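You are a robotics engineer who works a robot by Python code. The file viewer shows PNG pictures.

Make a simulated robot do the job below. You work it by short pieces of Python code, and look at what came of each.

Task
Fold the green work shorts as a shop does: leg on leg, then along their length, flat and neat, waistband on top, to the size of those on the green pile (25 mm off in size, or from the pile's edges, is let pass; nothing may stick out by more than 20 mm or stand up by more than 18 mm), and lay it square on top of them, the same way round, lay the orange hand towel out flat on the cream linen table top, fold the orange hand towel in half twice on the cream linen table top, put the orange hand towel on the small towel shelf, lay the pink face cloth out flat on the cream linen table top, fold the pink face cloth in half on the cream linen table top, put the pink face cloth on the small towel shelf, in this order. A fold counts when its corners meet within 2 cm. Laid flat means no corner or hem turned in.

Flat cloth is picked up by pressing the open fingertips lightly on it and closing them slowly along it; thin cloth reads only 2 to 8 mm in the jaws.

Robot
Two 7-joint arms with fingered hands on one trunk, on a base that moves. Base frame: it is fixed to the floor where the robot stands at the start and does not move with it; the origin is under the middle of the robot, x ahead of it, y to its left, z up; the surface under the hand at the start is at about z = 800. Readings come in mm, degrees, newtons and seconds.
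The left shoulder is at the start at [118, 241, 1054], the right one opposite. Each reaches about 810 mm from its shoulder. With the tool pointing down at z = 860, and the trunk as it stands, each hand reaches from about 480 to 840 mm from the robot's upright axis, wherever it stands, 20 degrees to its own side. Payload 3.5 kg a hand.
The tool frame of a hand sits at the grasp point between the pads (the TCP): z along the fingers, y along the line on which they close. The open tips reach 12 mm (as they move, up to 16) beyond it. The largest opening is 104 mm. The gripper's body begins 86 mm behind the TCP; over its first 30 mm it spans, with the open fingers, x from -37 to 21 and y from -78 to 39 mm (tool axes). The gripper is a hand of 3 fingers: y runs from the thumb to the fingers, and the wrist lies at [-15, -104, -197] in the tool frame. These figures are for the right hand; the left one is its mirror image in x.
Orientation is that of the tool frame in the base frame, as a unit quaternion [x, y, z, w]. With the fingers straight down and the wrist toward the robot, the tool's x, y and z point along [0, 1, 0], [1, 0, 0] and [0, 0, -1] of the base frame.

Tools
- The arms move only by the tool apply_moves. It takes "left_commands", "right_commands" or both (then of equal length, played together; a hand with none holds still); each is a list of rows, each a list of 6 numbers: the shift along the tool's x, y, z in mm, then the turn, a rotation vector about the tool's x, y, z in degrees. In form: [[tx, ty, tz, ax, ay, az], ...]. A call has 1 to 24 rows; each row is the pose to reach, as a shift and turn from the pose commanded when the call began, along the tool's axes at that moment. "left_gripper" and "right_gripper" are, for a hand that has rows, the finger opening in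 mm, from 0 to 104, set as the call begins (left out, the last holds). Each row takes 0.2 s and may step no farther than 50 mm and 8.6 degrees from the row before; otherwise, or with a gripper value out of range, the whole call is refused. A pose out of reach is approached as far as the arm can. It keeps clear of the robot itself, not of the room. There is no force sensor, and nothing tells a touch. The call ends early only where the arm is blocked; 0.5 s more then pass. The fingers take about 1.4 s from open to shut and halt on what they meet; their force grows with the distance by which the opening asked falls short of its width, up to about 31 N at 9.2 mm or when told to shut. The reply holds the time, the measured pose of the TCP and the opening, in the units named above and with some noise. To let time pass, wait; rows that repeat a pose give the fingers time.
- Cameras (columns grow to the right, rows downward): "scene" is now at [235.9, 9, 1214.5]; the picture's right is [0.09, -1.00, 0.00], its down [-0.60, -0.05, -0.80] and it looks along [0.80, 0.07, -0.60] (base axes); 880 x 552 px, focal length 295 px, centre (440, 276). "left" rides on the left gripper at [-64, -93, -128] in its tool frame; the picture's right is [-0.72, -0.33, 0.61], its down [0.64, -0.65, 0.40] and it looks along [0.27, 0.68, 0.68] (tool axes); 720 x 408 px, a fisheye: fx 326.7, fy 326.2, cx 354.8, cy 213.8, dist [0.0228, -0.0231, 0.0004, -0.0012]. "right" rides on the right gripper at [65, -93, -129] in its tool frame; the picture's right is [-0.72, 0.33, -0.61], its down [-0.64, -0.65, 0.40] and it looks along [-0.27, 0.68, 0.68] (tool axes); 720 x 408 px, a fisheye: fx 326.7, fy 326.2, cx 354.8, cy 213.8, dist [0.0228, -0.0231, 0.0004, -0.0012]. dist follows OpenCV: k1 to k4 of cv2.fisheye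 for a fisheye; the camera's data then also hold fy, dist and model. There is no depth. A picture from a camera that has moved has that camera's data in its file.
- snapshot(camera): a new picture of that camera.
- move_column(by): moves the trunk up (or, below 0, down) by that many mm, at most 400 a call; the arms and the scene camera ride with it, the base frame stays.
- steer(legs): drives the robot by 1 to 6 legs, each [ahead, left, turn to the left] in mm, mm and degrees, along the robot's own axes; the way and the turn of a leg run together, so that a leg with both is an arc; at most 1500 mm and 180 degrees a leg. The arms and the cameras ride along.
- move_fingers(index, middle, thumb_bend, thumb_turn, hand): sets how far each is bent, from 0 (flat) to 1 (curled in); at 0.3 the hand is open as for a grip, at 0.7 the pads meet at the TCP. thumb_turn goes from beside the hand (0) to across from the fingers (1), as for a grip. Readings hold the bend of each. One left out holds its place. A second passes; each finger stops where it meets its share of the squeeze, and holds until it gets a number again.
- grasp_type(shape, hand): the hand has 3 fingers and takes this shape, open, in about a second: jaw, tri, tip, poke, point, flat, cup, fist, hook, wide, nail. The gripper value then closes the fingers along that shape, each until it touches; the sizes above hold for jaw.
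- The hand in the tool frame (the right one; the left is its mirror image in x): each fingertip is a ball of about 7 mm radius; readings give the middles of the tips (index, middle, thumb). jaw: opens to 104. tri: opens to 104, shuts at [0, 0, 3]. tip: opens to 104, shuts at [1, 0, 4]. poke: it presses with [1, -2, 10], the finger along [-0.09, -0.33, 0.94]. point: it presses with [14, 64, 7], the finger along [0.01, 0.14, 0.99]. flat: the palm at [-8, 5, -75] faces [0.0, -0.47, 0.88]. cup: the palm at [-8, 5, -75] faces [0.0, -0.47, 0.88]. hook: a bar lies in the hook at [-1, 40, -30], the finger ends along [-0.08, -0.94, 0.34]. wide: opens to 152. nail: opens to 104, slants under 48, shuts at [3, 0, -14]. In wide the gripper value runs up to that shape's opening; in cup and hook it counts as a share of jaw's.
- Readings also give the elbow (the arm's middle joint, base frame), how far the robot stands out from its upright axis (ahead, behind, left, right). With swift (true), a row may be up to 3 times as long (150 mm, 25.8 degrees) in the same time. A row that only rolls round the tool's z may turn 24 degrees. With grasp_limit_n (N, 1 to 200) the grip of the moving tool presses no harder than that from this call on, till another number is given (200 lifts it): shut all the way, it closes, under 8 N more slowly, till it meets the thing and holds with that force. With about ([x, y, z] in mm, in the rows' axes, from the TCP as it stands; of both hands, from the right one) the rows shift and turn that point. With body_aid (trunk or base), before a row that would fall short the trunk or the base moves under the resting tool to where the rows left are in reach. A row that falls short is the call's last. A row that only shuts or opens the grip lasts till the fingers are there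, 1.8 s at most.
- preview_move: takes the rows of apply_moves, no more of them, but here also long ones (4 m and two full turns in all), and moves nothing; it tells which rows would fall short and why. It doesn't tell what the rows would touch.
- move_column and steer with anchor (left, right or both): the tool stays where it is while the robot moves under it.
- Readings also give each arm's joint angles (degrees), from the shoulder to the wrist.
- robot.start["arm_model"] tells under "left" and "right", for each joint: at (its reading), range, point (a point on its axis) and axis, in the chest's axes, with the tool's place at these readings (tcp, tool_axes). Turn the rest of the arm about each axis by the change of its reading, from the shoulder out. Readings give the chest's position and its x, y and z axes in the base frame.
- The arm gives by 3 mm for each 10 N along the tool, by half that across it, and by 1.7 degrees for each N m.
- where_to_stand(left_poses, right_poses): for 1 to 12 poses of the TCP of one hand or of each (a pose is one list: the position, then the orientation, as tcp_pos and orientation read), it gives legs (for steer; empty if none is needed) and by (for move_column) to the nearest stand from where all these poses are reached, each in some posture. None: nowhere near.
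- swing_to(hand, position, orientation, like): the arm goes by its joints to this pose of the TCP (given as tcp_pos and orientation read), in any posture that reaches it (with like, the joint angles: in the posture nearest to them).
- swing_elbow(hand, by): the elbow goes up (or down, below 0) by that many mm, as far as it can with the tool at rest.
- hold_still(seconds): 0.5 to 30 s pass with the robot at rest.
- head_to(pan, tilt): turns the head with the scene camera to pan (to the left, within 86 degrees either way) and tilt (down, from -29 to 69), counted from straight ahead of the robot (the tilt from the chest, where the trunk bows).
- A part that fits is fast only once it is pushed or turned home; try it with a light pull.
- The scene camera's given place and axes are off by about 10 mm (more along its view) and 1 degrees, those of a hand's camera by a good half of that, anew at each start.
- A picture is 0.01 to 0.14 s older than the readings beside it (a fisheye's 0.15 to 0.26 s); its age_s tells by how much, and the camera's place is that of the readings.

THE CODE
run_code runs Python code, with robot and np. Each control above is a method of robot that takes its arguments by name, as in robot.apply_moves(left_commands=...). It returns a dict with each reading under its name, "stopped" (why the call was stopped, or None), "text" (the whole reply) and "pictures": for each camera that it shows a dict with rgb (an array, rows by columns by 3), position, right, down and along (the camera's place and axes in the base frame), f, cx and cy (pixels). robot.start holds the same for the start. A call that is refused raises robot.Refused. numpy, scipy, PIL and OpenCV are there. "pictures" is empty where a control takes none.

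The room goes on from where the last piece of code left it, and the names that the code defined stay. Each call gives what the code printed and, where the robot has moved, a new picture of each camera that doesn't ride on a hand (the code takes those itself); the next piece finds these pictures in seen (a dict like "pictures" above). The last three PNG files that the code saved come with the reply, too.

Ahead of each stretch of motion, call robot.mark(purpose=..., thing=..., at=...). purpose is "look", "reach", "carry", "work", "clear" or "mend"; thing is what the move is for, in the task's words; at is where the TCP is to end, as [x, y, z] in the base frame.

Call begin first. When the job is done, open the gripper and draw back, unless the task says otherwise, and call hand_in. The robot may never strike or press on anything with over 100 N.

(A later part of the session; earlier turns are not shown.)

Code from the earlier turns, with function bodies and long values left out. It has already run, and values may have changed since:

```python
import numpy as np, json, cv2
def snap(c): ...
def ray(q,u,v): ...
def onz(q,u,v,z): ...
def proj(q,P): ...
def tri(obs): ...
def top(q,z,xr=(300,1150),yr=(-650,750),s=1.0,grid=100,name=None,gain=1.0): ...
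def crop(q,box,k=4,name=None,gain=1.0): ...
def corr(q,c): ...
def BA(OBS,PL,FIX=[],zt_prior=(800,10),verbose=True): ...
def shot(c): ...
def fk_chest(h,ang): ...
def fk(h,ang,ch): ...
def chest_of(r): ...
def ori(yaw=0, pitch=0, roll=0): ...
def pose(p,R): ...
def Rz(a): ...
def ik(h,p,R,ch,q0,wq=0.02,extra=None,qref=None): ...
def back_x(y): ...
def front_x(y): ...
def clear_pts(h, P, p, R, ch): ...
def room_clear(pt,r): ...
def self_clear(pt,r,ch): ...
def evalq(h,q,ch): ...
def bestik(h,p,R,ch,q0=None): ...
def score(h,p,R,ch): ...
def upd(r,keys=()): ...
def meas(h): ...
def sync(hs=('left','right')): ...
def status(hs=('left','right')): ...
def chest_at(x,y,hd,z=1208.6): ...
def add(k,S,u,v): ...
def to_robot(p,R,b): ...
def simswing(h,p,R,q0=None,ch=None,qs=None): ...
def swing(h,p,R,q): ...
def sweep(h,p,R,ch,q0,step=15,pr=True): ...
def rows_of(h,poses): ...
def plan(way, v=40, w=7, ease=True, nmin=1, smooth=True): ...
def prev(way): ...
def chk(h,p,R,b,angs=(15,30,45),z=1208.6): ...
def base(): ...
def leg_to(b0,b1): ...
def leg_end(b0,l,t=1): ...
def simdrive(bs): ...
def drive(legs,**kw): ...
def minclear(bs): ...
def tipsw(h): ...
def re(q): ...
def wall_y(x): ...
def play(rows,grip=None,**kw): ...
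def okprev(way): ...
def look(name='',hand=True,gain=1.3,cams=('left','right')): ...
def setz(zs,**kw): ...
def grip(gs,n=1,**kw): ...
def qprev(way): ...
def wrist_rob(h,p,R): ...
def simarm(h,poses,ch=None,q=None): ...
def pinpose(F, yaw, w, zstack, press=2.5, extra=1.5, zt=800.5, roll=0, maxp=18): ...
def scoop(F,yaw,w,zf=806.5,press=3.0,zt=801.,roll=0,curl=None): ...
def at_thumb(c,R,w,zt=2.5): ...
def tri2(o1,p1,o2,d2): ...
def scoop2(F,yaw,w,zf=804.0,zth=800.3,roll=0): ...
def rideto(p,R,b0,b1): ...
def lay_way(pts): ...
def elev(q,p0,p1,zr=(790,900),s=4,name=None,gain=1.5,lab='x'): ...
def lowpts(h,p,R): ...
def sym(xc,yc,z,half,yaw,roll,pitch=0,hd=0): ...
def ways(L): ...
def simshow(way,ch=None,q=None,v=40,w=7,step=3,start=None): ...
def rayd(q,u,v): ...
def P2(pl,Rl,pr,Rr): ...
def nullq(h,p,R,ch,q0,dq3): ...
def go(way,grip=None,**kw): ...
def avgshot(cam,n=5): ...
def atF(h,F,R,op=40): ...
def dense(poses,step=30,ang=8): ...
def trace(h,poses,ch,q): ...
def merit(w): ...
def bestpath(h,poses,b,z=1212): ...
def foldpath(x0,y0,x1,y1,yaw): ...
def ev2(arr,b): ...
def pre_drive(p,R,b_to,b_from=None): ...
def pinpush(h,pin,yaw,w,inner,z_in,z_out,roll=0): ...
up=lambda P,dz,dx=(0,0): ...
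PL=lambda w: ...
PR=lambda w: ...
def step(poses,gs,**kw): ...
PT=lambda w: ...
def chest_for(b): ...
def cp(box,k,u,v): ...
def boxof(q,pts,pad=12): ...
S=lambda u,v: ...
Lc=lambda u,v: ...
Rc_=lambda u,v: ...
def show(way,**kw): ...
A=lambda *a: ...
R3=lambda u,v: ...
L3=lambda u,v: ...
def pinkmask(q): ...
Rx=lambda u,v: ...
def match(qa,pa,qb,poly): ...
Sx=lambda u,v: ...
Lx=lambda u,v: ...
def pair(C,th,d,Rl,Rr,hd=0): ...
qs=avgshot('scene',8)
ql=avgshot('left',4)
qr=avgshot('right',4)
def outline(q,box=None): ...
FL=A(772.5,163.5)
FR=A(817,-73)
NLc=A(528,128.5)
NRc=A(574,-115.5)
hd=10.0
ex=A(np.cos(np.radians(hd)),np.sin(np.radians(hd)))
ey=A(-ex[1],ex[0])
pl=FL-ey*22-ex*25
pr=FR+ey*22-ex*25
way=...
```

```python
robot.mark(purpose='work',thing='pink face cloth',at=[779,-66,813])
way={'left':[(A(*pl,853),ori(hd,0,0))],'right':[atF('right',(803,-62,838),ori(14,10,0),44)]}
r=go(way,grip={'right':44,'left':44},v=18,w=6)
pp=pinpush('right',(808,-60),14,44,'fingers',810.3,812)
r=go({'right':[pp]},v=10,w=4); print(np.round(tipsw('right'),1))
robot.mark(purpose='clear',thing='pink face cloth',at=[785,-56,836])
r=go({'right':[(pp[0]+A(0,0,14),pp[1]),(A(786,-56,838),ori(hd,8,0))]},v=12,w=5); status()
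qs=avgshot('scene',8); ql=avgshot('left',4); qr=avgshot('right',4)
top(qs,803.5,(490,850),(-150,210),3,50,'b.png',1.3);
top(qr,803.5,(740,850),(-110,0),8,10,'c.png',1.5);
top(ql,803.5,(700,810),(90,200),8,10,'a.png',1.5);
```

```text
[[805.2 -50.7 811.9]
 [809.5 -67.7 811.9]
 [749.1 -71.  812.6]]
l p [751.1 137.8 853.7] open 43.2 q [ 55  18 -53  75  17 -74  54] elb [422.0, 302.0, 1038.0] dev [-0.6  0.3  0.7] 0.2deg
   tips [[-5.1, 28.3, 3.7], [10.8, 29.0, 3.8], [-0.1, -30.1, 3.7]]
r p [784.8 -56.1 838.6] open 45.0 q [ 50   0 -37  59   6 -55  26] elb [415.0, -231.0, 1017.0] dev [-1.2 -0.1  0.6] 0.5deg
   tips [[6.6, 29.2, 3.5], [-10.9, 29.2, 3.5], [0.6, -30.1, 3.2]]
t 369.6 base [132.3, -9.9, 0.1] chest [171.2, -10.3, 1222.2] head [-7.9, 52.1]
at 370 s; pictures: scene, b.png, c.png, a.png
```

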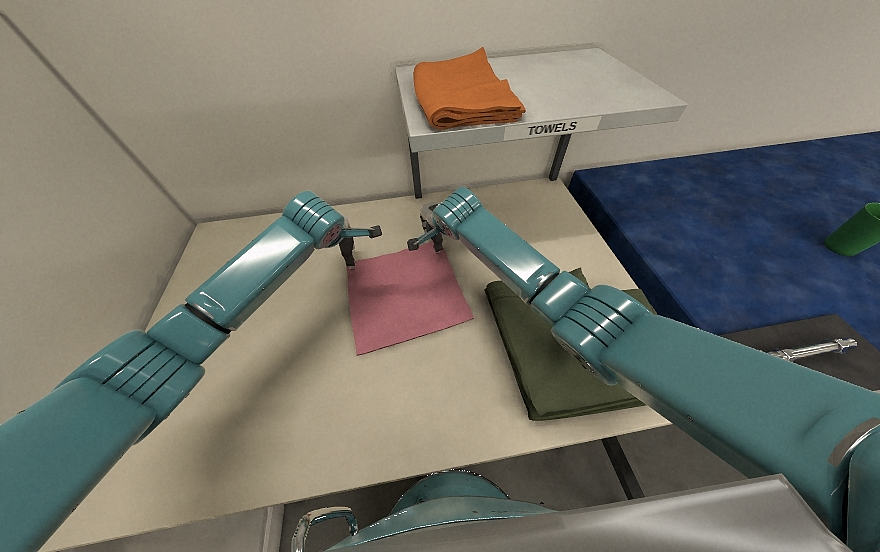

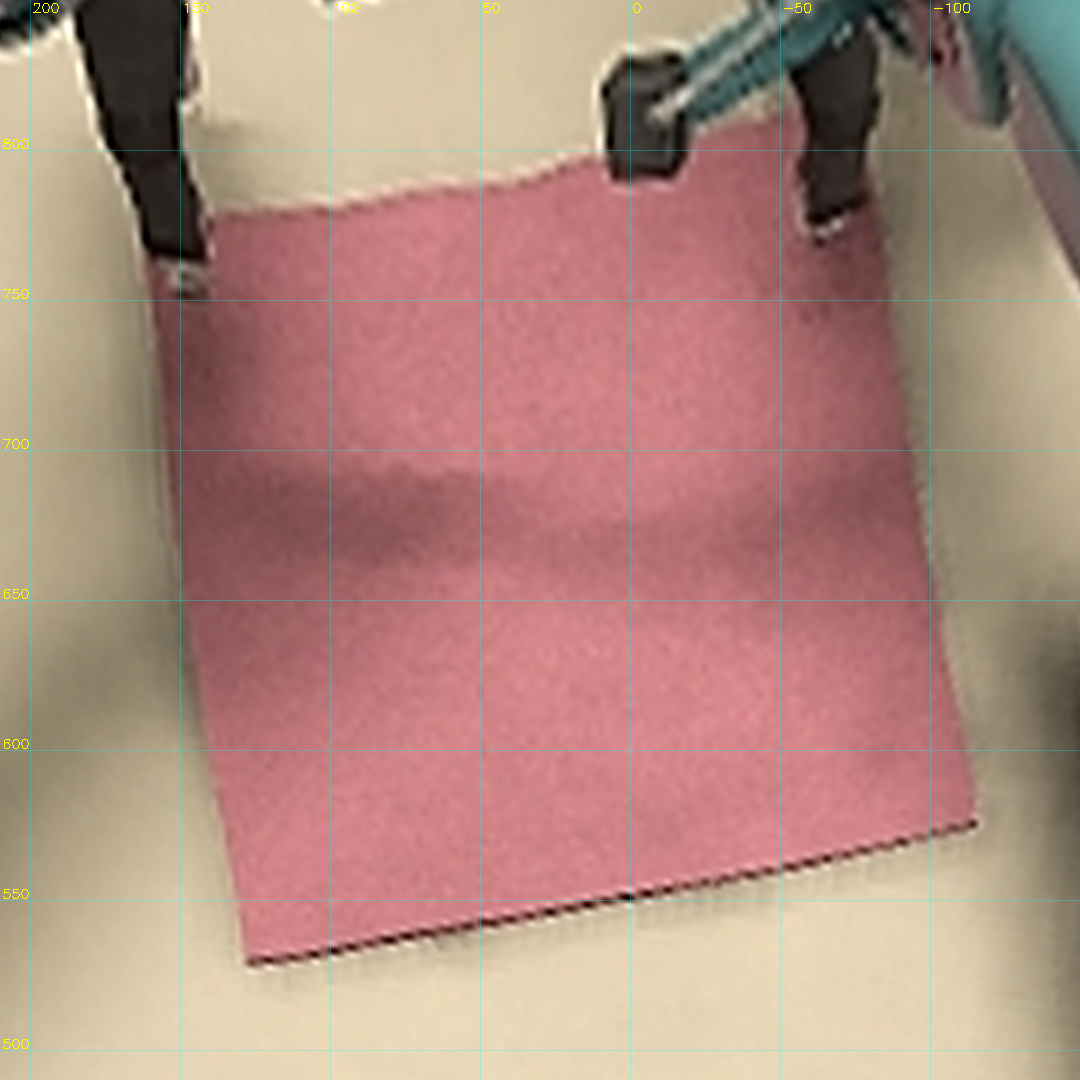

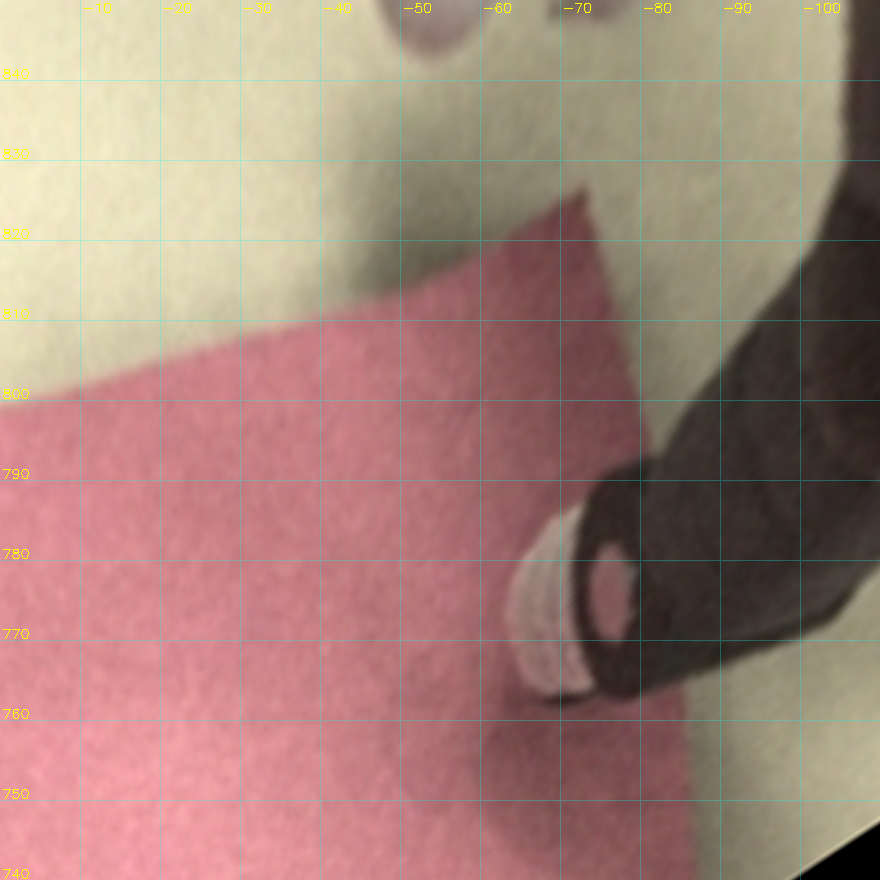

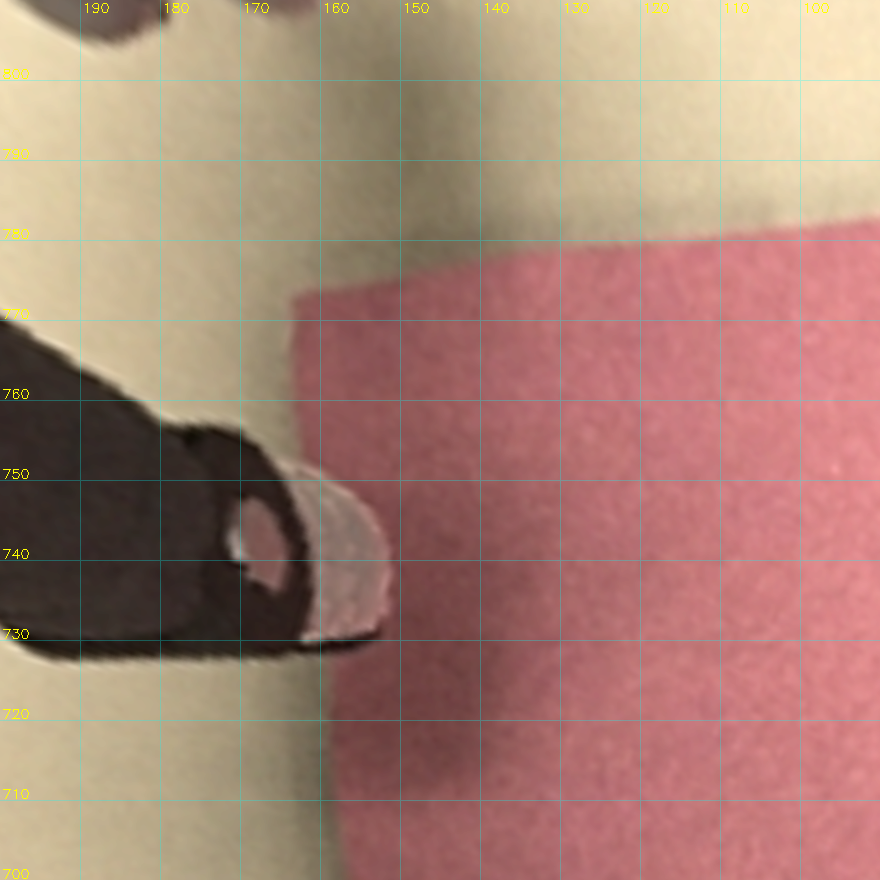

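```python
r=upd(robot.hold_still(seconds=1.0))
pl=A(754.5,135.5); pr=A(789,-53)
Rl=ori(7,-2,0); Rr=ori(13,-2,0)
robot.mark(purpose='reach',thing='pink face cloth',at=[789,-53,812])
way={'left':[(A(*pl,828),Rl),(A(*pl,811.8),Rl)],'right':[(A(*pr,826),ori(12,2,0)),(A(*pr,811.8),Rr)]}
show(way)
r=go(way,v=14,w=5); status(); print(np.round(tipsw('left'),1),np.round(tipsw('right'),1))
V=look()
```

```text
left {'table': 62, 'lim': 38} [ 54  16 -54  66  19 -66  50] [ 422  290 1033]
right {'table': 62, 'shelf': 44, 'self': 95, 'lim': 16} [ 60  -7 -37  35  16 -51  17] [ 444 -199 1062]
l p [754.3 135.7 813.1] open 43.5 q [ 54  16 -54  67  19 -66  50] elb [421.0, 291.0, 1032.0] dev [-0.2  0.2  1.3] 0.2deg
   tips [[-5.1, 28.3, 3.7], [10.8, 29.0, 3.8], [0.6, -30.1, 3.2]]
r p [788.3 -52.8 813.4] open 45.0 q [ 62  -4 -45  36  22 -51  20] elb [448.0, -207.0, 1066.0] dev [-0.7  0.2  1.6] 0.3deg
   tips [[6.6, 29.2, 3.5], [-10.9, 29.2, 3.5], [0.6, -30.1, 3.2]]
t 372.1 base [132.3, -9.9, 0.1] chest [170.9, -10.3, 1222.0] head [-7.9, 52.1]
[[782.9 134.  808.5]
 [781.7 149.9 808.4]
 [724.3 132.7 810.8]] [[815.1 -39.7 808.8]
 [819.1 -56.8 808.8]
 [758.8 -59.1 811.3]]
at 372 s; pictures: scene, hands.png
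```

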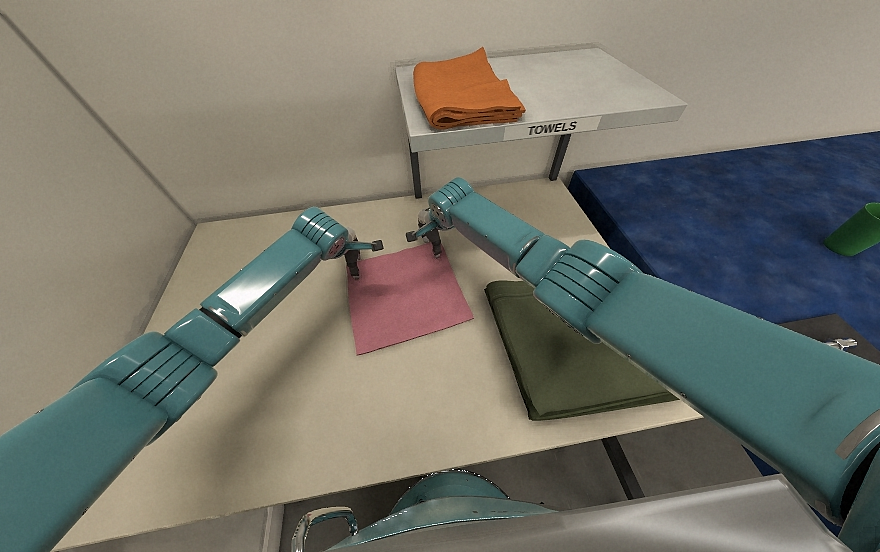

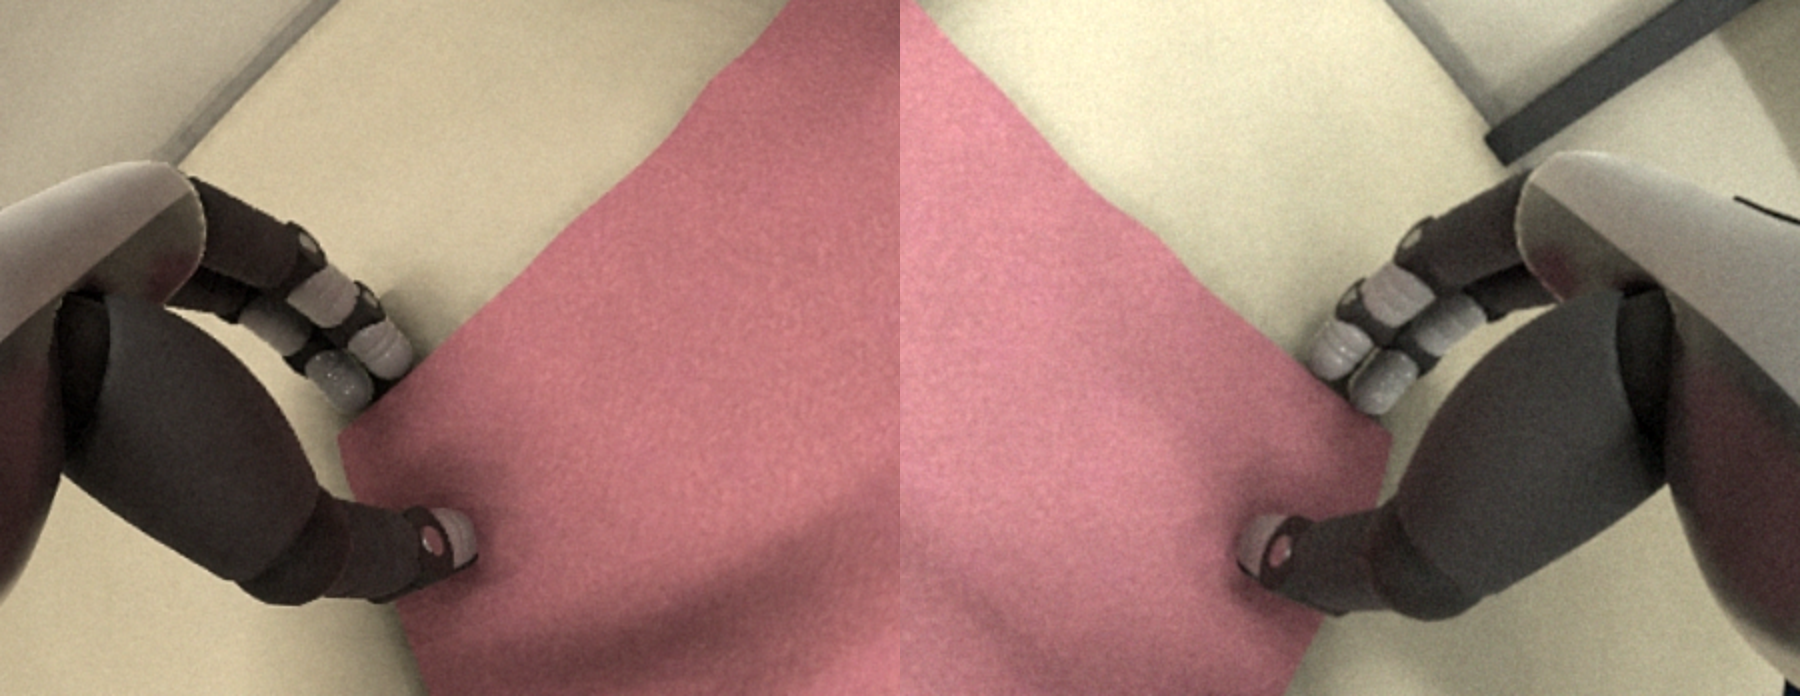

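```python
exl=A(np.cos(np.radians(7)),np.sin(np.radians(7))); exr=A(np.cos(np.radians(13)),np.sin(np.radians(13)))
for w_,s in ((33,4),(22,8),(11,12)):
    r=step({'left':(A(*(pl-exl*s),811.3),Rl),'right':(A(*(pr-exr*s),811.3),Rr)},{'left':w_,'right':w_})
r=step({'left':(A(*(pl-exl*14),811.3),Rl),'right':(A(*(pr-exr*14),811.3),Rr)},{'left':0,'right':0},grasp_limit_n=14)
status(); V=look()
```

```text
l p [740.8 134.  812.2] open 10.0 q [ 52  18 -54  72  18 -68  51] elb [414.0, 299.0, 1026.0] dev [0.2 0.2 0.9] 0.2deg
   tips [[-5.9, 11.3, 2.5], [10.7, 11.8, 2.6], [-2.6, -6.2, 1.5]]
r p [775.  -55.6 812.9] open 11.2 q [ 59   0 -50  46  24 -54  25] elb [442.0, -229.0, 1052.0] dev [-0.4  0.5  1.6] 0.1deg
   tips [[5.8, 10.7, 3.4], [-10.9, 11.0, 3.0], [2.3, -6.0, 1.5]]
t 375.0 base [132.3, -9.9, 0.1] chest [171.1, -10.3, 1221.7] head [-7.9, 52.1]
at 375 s; pictures: scene, hands.png
```

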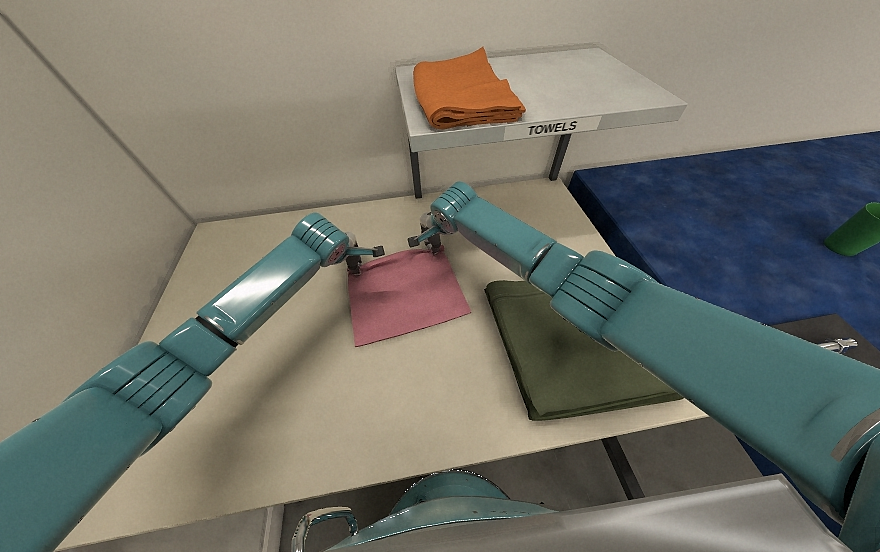

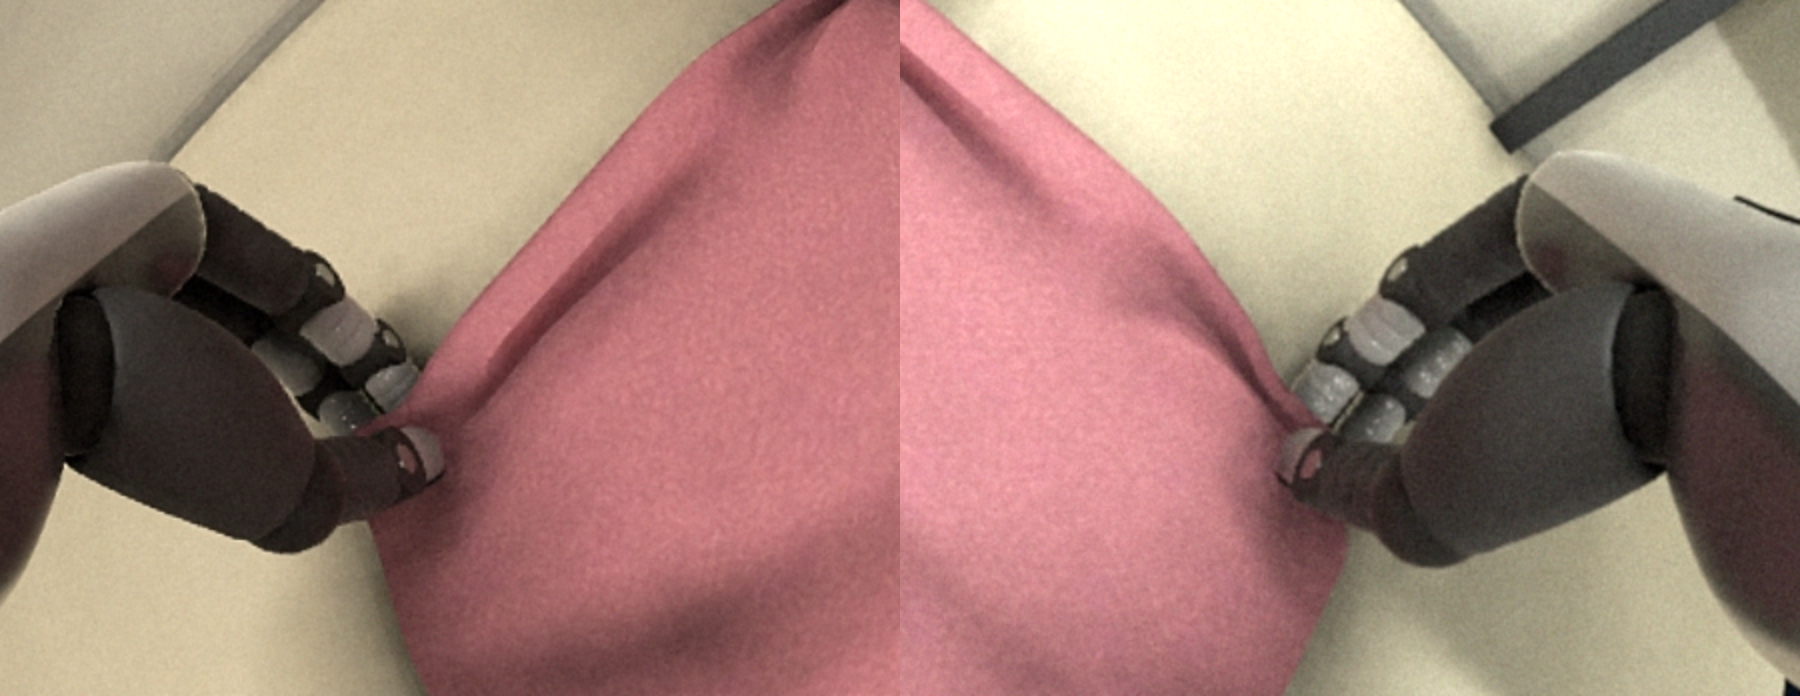

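```python
qs=avgshot('scene',6)
def quad(q,z=803.5):
    o=outline(q); P=np.array([onz(q,u,v,z)[:2] for u,v in o]); return P
P=quad(qs); s1=P@(-ex+ey); s2=P@(-ex-ey); NLc=P[s1.argmax()]; NRc=P[s2.argmax()]; print(NLc,NRc)
pl0=meas('left')[0][:2]; pr0=meas('right')[0][:2]
n=(NLc-NRc)/np.linalg.norm(NLc-NRc); e=A(n[1],-n[0]); print(np.degrees(np.arctan2(e[1],e[0])))
for nm,p,c in (('l',pl0,NLc),('r',pr0,NRc)): print(nm,(p-c)@e,(p-c)@n)
def fp(sl,sr,z,pit,ol=-22.5,orr=22.5):
    return P2((*(NLc+e*sl+n*ol),z),ori(9,pit,0),(*(NRc+e*sr+n*orr),z),ori(12,pit,0))
arc=[fp(195,195,835,0),fp(160,160,872,5),fp(120,120,892,12),fp(85,85,872,18),fp(58,58,842,22)]
rows,res=show(ways(arc),v=18,w=5)
print([np.round(a['left'][0]) for a in arc],[np.round(a['right'][0]) for a in arc])
```

```text
[548.23775029 128.94896351] [ 585.73646226 -110.07410372]
8.916072731813523
l 191.01825739341402 -24.85474452384434
r 195.4193645069026 24.482374679569325
left {'table': 69, 'lim': 28} [ 32  30 -65 114 -22 -83  78] [320 358 977]
right {'table': 69, 'shelf': 36, 'self': 109, 'lim': 23} [ 28  24 -53 108 -13 -59  53] [ 310 -353  960]
[array([744., 137., 835.]), array([710., 132., 872.]), array([670., 125., 892.]), array([636., 120., 872.]), array([609., 116., 842.])] [array([775., -58., 835.]), array([740., -63., 872.]), array([701., -69., 892.]), array([666., -75., 872.]), array([640., -79., 842.])]
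at 375 s; pictures: none, as the robot has not moved
```

```python
arc=[fp(182,186,828,0,-24.5,24.5),fp(152,155,858,5,-24,24),fp(120,122,876,12,-24,24),fp(90,92,860,18,-24,24),fp(64,66,836,22,-24,24)]
robot.mark(purpose='work',thing='pink face cloth',at=[615,115,836])
r=go(ways(arc),v=16,w=5); status()
V=look(); qs=avgshot('scene',6)
top(qs,803.5,(490,850),(-150,210),3,50,'b.png',1.3);
```

```text
l p [614.9 114.7 836.8] open 9.5 q [ 32  29 -65 113 -22 -81  78] elb [321.0, 355.0, 976.0] dev [-0.3 -0.5  0.8] 0.1deg
   tips [[-5.9, 11.3, 2.5], [10.8, 12.1, 4.1], [-0.7, -6.3, 0.7]]
r p [646.5 -75.8 836.6] open 8.0 q [ 28  23 -52 106 -12 -58  52] elb [311.0, -347.0, 958.0] dev [-0.7  0.3  0.6] 0.3deg
   tips [[6.6, 10.7, 4.3], [-11.5, 9.0, 3.3], [1.7, -5.9, 1.3]]
t 378.1 base [132.3, -9.9, 0.1] chest [171.5, -10.3, 1221.9] head [-7.9, 52.1]
at 378 s; pictures: scene, hands.png, b.png
```

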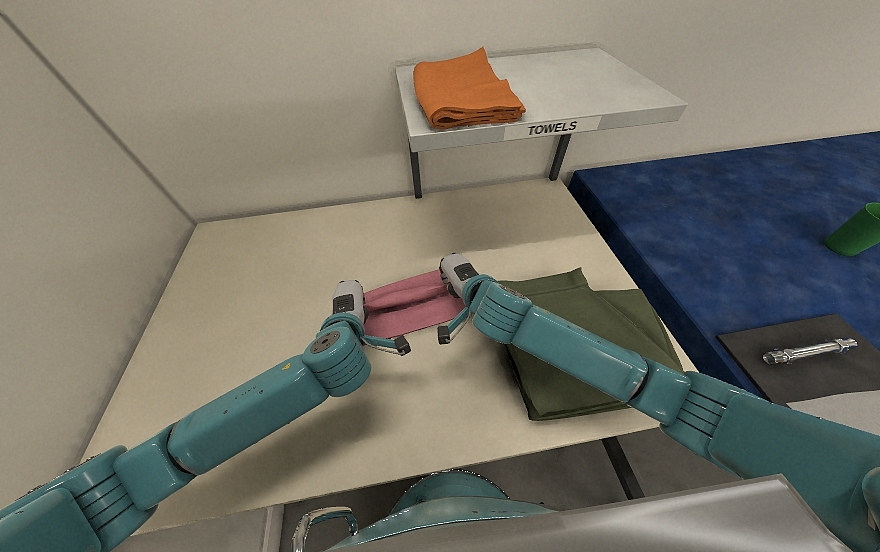

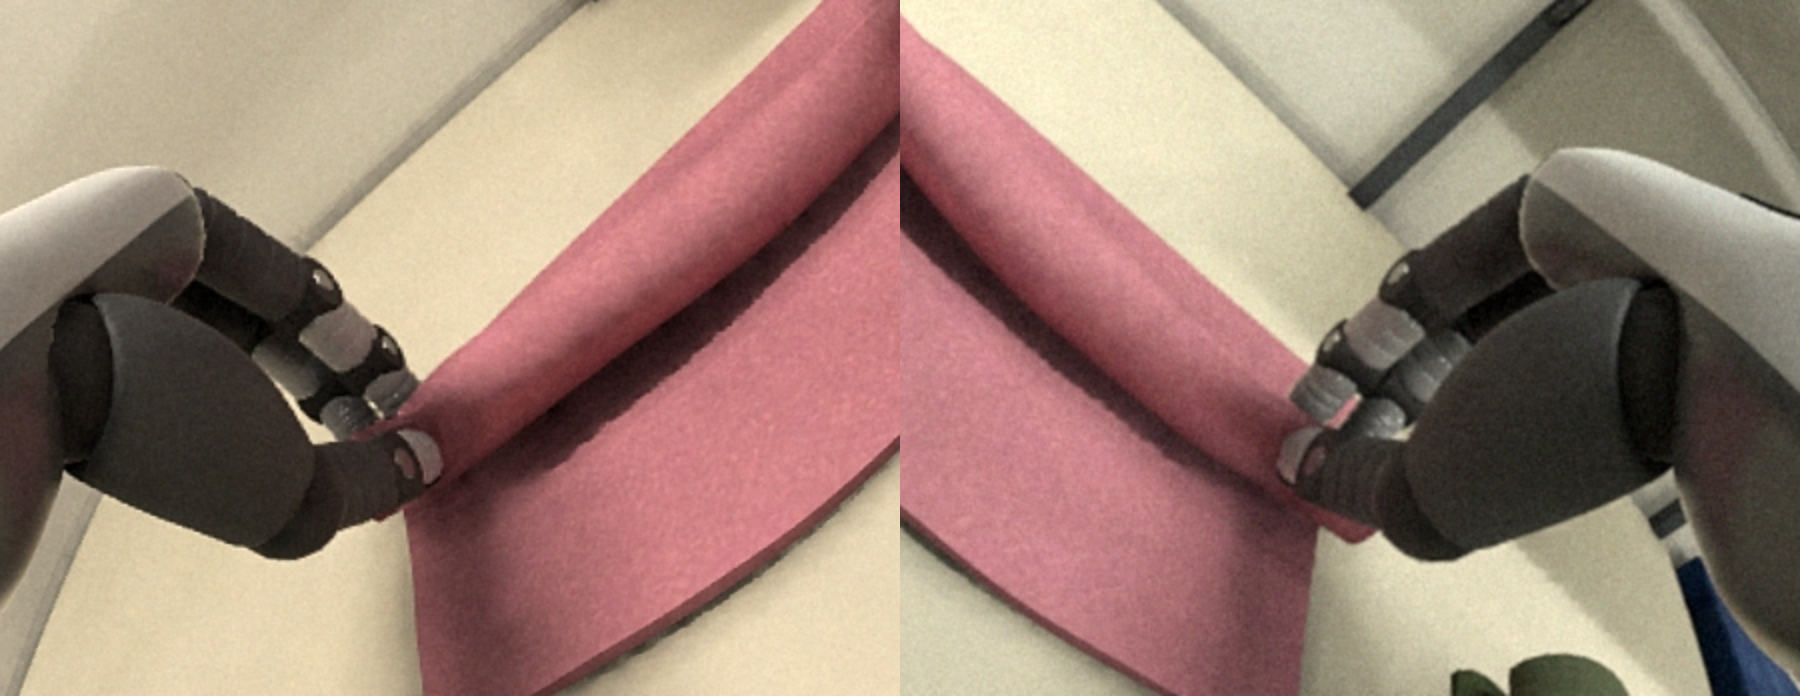

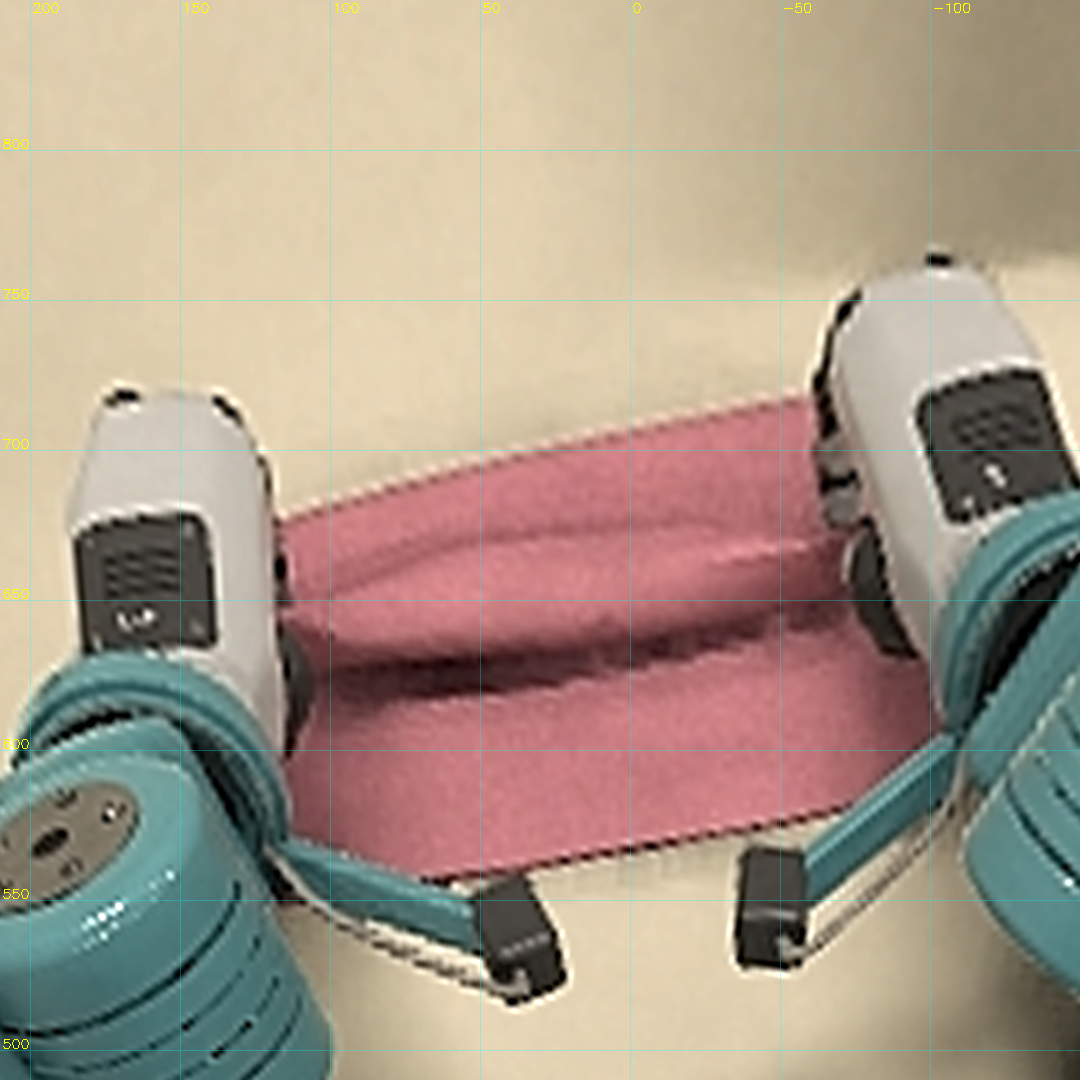

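```python
ql=avgshot('left',4); qr=avgshot('right',4)
def foldprof(q,ts=(30,60,120,180,215),z0=800.5,rad=9):
    """for lateral offsets t from NRc along n: near hem s, and far extent s of a roll of radius rad"""
    m=pinkmask(q); out=[]
    for t in ts:
        ss=np.arange(-30,220,0.5); P=np.c_[NRc+np.outer(ss,e)+n*t,np.full(len(ss),803.0)]
        u,v=proj(q,P); ui=np.round(u).astype(int); vi=np.round(v).astype(int)
        ins=(ui>=0)&(ui<m.shape[1])&(vi>=0)&(vi<m.shape[0]); val=np.zeros(len(ss),bool); val[ins]=m[vi[ins],ui[ins]]
        if not val.any(): out.append(None); continue
        s0,s1=ss[val].min(),ss[val].max()
        c=q['position']; cs=(c[:2]-NRc)@e; cz=c[2]
        d=A(s1-cs,803.0-cz); d/=np.linalg.norm(d); nn=A(-d[1],d[0])
        # centre (sc,z0+rad) at distance rad below the ray
        sc=s1+(-rad-nn[1]*(z0+rad-803.0))/nn[0]
        out.append((t,round(s0,1),round(s1,1),round(sc+rad,1)))
    return out
for rad in (7,10,13):
    print(rad)
    for q in (qs,ql,qr): print('  ',foldprof(q,ts=(50,85,120,160,195),rad=rad))
```

```text
7
   [(50, np.float64(0.0), np.float64(137.5), np.float64(132.1)), (85, np.float64(0.5), np.float64(136.5), np.float64(131.1)), (120, np.float64(0.0), np.float64(135.5), np.float64(130.1)), (160, np.float64(-3.0), np.float64(130.0), np.float64(124.7)), (195, np.float64(7.5), np.float64(126.5), np.float64(121.3))]
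   [(50, np.float64(-1.0), np.float64(154.5), np.float64(137.1)), (85, np.float64(-2.0), np.float64(152.0), np.float64(134.8)), (120, np.float64(-2.5), np.float64(150.0), np.float64(133.0)), (160, np.float64(-3.5), np.float64(147.5), np.float64(130.7)), (195, np.float64(-3.0), np.float64(142.5), np.float64(126.2))]
   [(50, np.float64(-2.5), np.float64(152.5), np.float64(135.6)), (85, np.float64(-3.5), np.float64(151.5), np.float64(134.7)), (120, np.float64(-4.0), np.float64(149.5), np.float64(132.9)), (160, np.float64(-4.5), np.float64(146.5), np.float64(130.2)), (195, np.float64(-4.5), np.float64(142.0), np.float64(126.1))]
10
   [(50, np.float64(0.0), np.float64(137.5), np.float64(128.9)), (85, np.float64(0.5), np.float64(136.5), np.float64(128.0)), (120, np.float64(0.0), np.float64(135.5), np.float64(127.0)), (160, np.float64(-3.0), np.float64(130.0), np.float64(121.6)), (195, np.float64(7.5), np.float64(126.5), np.float64(118.2))]
   [(50, np.float64(-1.0), np.float64(154.5), np.float64(127.5)), (85, np.float64(-2.0), np.float64(152.0), np.float64(125.4)), (120, np.float64(-2.5), np.float64(150.0), np.float64(123.6)), (160, np.float64(-3.5), np.float64(147.5), np.float64(121.5)), (195, np.float64(-3.0), np.float64(142.5), np.float64(117.2))]
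   [(50, np.float64(-2.5), np.float64(152.5), np.float64(126.3)), (85, np.float64(-3.5), np.float64(151.5), np.float64(125.4)), (120, np.float64(-4.0), np.float64(149.5), np.float64(123.7)), (160, np.float64(-4.5), np.float64(146.5), np.float64(121.1)), (195, np.float64(-4.5), np.float64(142.0), np.float64(117.3))]
13
   [(50, np.float64(0.0), np.float64(137.5), np.float64(125.8)), (85, np.float64(0.5), np.float64(136.5), np.float64(124.8)), (120, np.float64(0.0), np.float64(135.5), np.float64(123.9)), (160, np.float64(-3.0), np.float64(130.0), np.float64(118.5)), (195, np.float64(7.5), np.float64(126.5), np.float64(115.2))]
   [(50, np.float64(-1.0), np.float64(154.5), np.float64(117.9)), (85, np.float64(-2.0), np.float64(152.0), np.float64(115.9)), (120, np.float64(-2.5), np.float64(150.0), np.float64(114.3)), (160, np.float64(-3.5), np.float64(147.5), np.float64(112.3)), (195, np.float64(-3.0), np.float64(142.5), np.float64(108.2))]
   [(50, np.float64(-2.5), np.float64(152.5), np.float64(117.0)), (85, np.float64(-3.5), np.float64(151.5), np.float64(116.2)), (120, np.float64(-4.0), np.float64(149.5), np.float64(114.5)), (160, np.float64(-4.5), np.float64(146.5), np.float64(112.1)), (195, np.float64(-4.5), np.float64(142.0), np.float64(108.5))]
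at 378 s; pictures: none, as the robot has not moved
```

```python
way=ways([fp(59,50,828,22,-24,24),fp(56,41,822,22,-24,24)])
r=go(way,v=10,w=5); status()
V=look(); qs=avgshot('scene',6); ql=avgshot('left',4); qr=avgshot('right',4)
top(qs,803.5,(490,790),(-150,210),3,50,'b.png',1.3);
for rad in (7,9):
    print(rad)
    for q in (qs,ql,qr): print('  ',[None if o is None else tuple(float(x) for x in o) for o in foldprof(q,ts=(50,85,120,160,195),rad=rad)])
```

```text
l p [606.9 114.  822.7] open 9.5 q [ 30  29 -66 112 -24 -80  80] elb [313.0, 354.0, 972.0] dev [-0.4  0.1  0.7] 0.1deg
   tips [[-5.9, 11.3, 2.5], [10.8, 12.1, 4.1], [-0.7, -6.3, 0.7]]
r p [621.6 -80.  822.7] open 8.0 q [ 23  24 -53 108 -16 -57  54] elb [290.0, -354.0, 952.0] dev [-0.9  0.   0.7] 0.2deg
   tips [[6.6, 10.7, 4.3], [-11.5, 9.0, 3.3], [1.7, -5.9, 1.3]]
t 379.6 base [132.3, -9.9, 0.1] chest [171.2, -10.3, 1221.9] head [-7.9, 52.1]
7
   [(50.0, -2.5, 128.0, 122.8), (85.0, -1.0, 130.0, 124.7), (120.0, -2.0, 129.0, 123.7), (160.0, -2.5, 127.0, 121.8), (195.0, -2.0, 124.0, 118.8)]
   [(50.0, -4.0, 150.0, 129.3), (85.0, -2.0, 150.0, 129.3), (120.0, -3.0, 150.0, 129.3), (160.0, -3.0, 148.0, 127.5), (195.0, -2.0, 140.0, 120.4)]
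   [(50.0, -6.5, 148.5, 126.5), (85.0, -4.0, 149.0, 126.9), (120.0, -6.0, 149.5, 127.4), (160.0, -6.0, 147.5, 125.6), (195.0, -5.0, 141.5, 120.2)]
9
   [(50.0, -2.5, 128.0, 120.7), (85.0, -1.0, 130.0, 122.7), (120.0, -2.0, 129.0, 121.7), (160.0, -2.5, 127.0, 119.7), (195.0, -2.0, 124.0, 116.8)]
   [(50.0, -4.0, 150.0, 121.8), (85.0, -2.0, 150.0, 121.8), (120.0, -3.0, 150.0, 121.8), (160.0, -3.0, 148.0, 120.1), (195.0, -2.0, 140.0, 113.2)]
   [(50.0, -6.5, 148.5, 118.4), (85.0, -4.0, 149.0, 118.9), (120.0, -6.0, 149.5, 119.3), (160.0, -6.0, 147.5, 117.6), (195.0, -5.0, 141.5, 112.5)]
at 380 s; pictures: scene, hands.png, b.png
```

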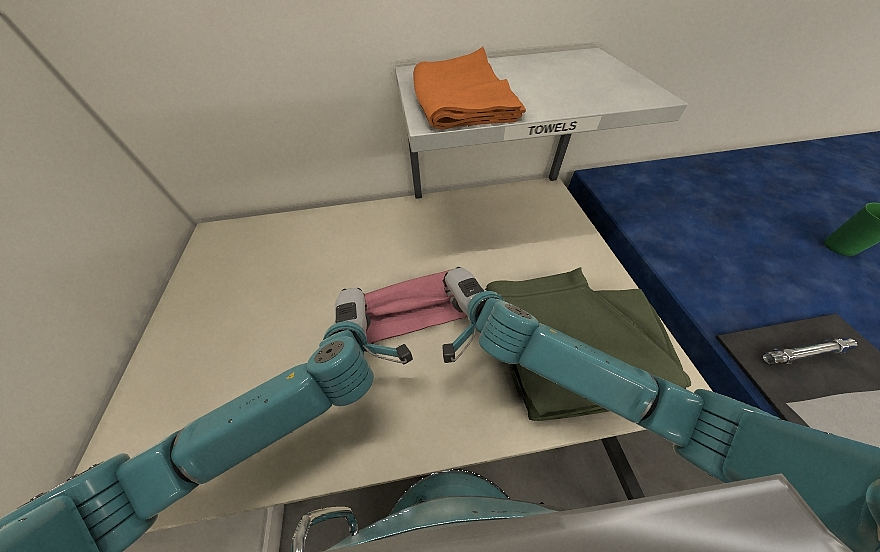

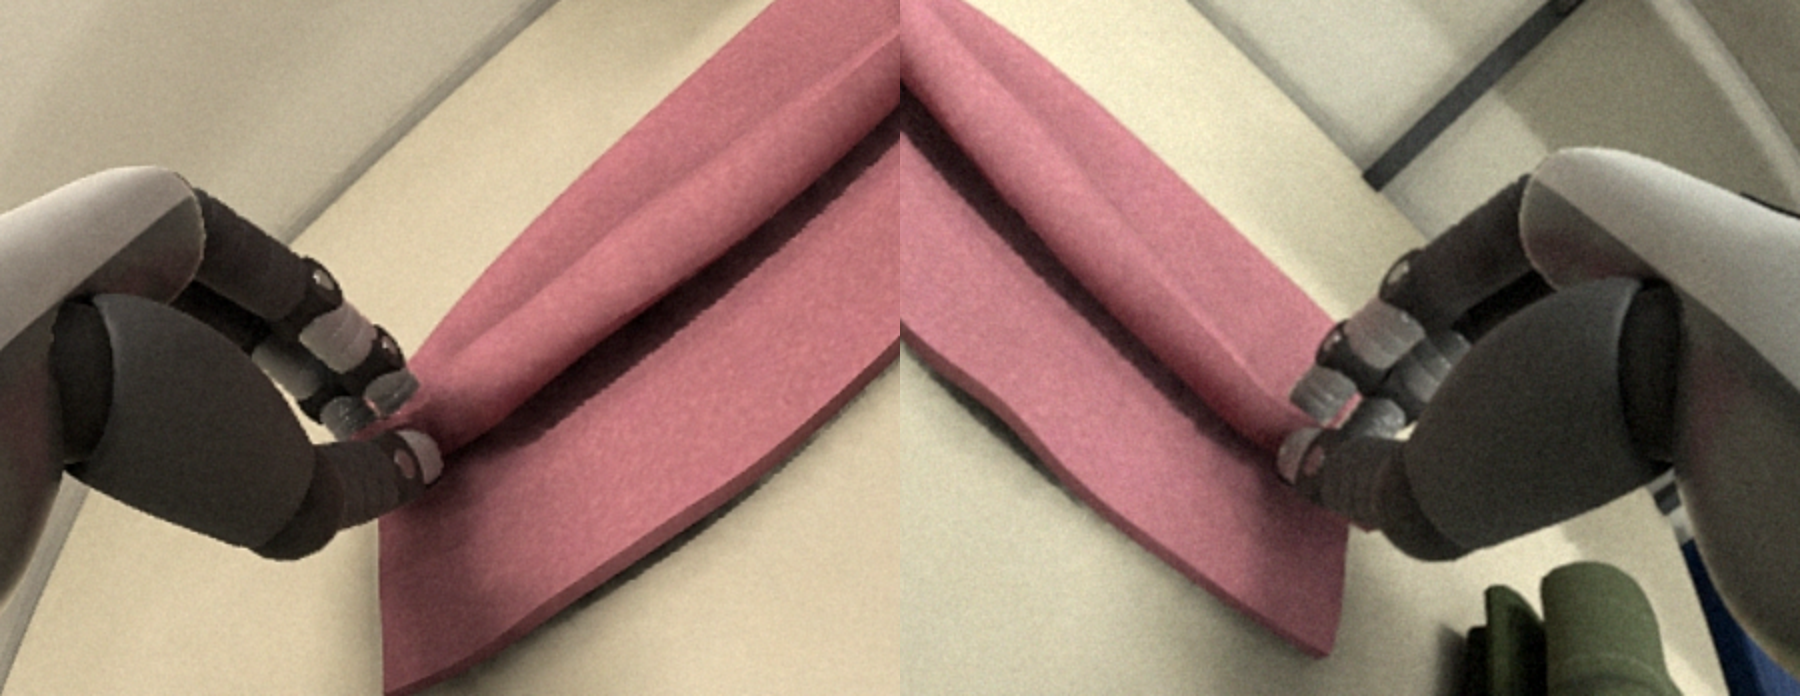

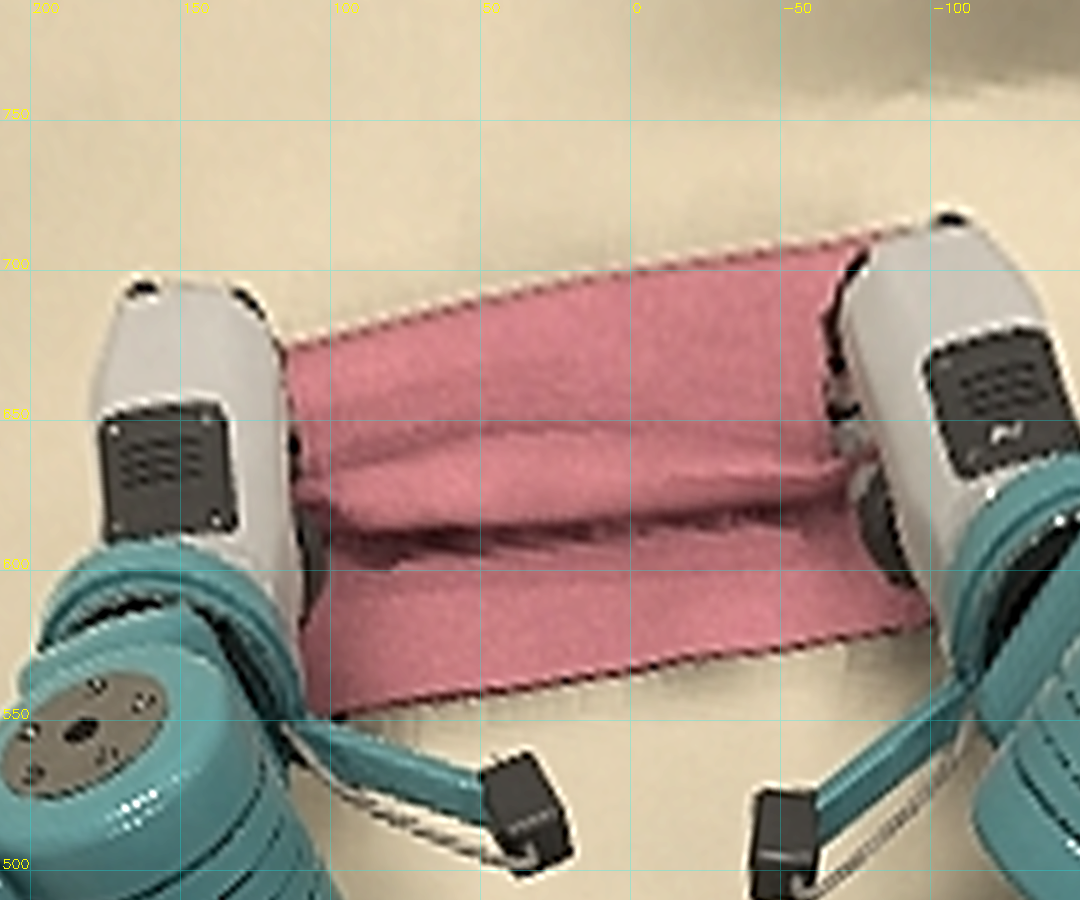

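```python
r=go(ways([fp(56,34,823,18,-24,24)]),v=10,w=5)
robot.mark(purpose='clear',thing='pink face cloth',at=[607,114,826])
r=go(ways([fp(56,34,826,8,-24,24)]),grip={'left':24,'right':24},v=10,w=6)
r=go(ways([fp(58,36,828,2,-24,24)]),grip={'left':52,'right':52},v=10,w=6); status(); print(np.round(tipsw('left'),1),np.round(tipsw('right'),1))
V=look(); qs=avgshot('scene',6)
top(qs,803.5,(490,790),(-150,210),3,50,'b.png',1.3);
```

```text
l p [608.7 114.6 828.1] open 49.5 q [ 37  27 -57 109   4 -87  67] elb [345.0, 346.0, 986.0] dev [-0.6  0.4  0.1] 0.3deg
   tips [[-6.3, 32.8, 4.1], [10.7, 32.9, 3.6], [0.4, -33.8, 2.7]]
r p [616.8 -81.3 828.3] open 49.5 q [ 34  21 -52 105   9 -76  44] elb [342.0, -338.0, 973.0] dev [-0.8 -0.5  0.3] 0.2deg
   tips [[6.7, 33.3, 4.4], [-11.5, 33.3, 4.0], [0.2, -34.6, 2.5]]
t 382.6 base [132.3, -9.9, 0.1] chest [170.9, -10.3, 1222.7] head [-7.9, 52.1]
[[642.2 113.5 825.3]
 [639.7 130.3 825.8]
 [575.4 109.8 824.1]] [[648.1 -67.8 825.2]
 [651.9 -85.6 825.6]
 [583.  -88.3 824.5]]
at 383 s; pictures: scene, hands.png, b.png
```

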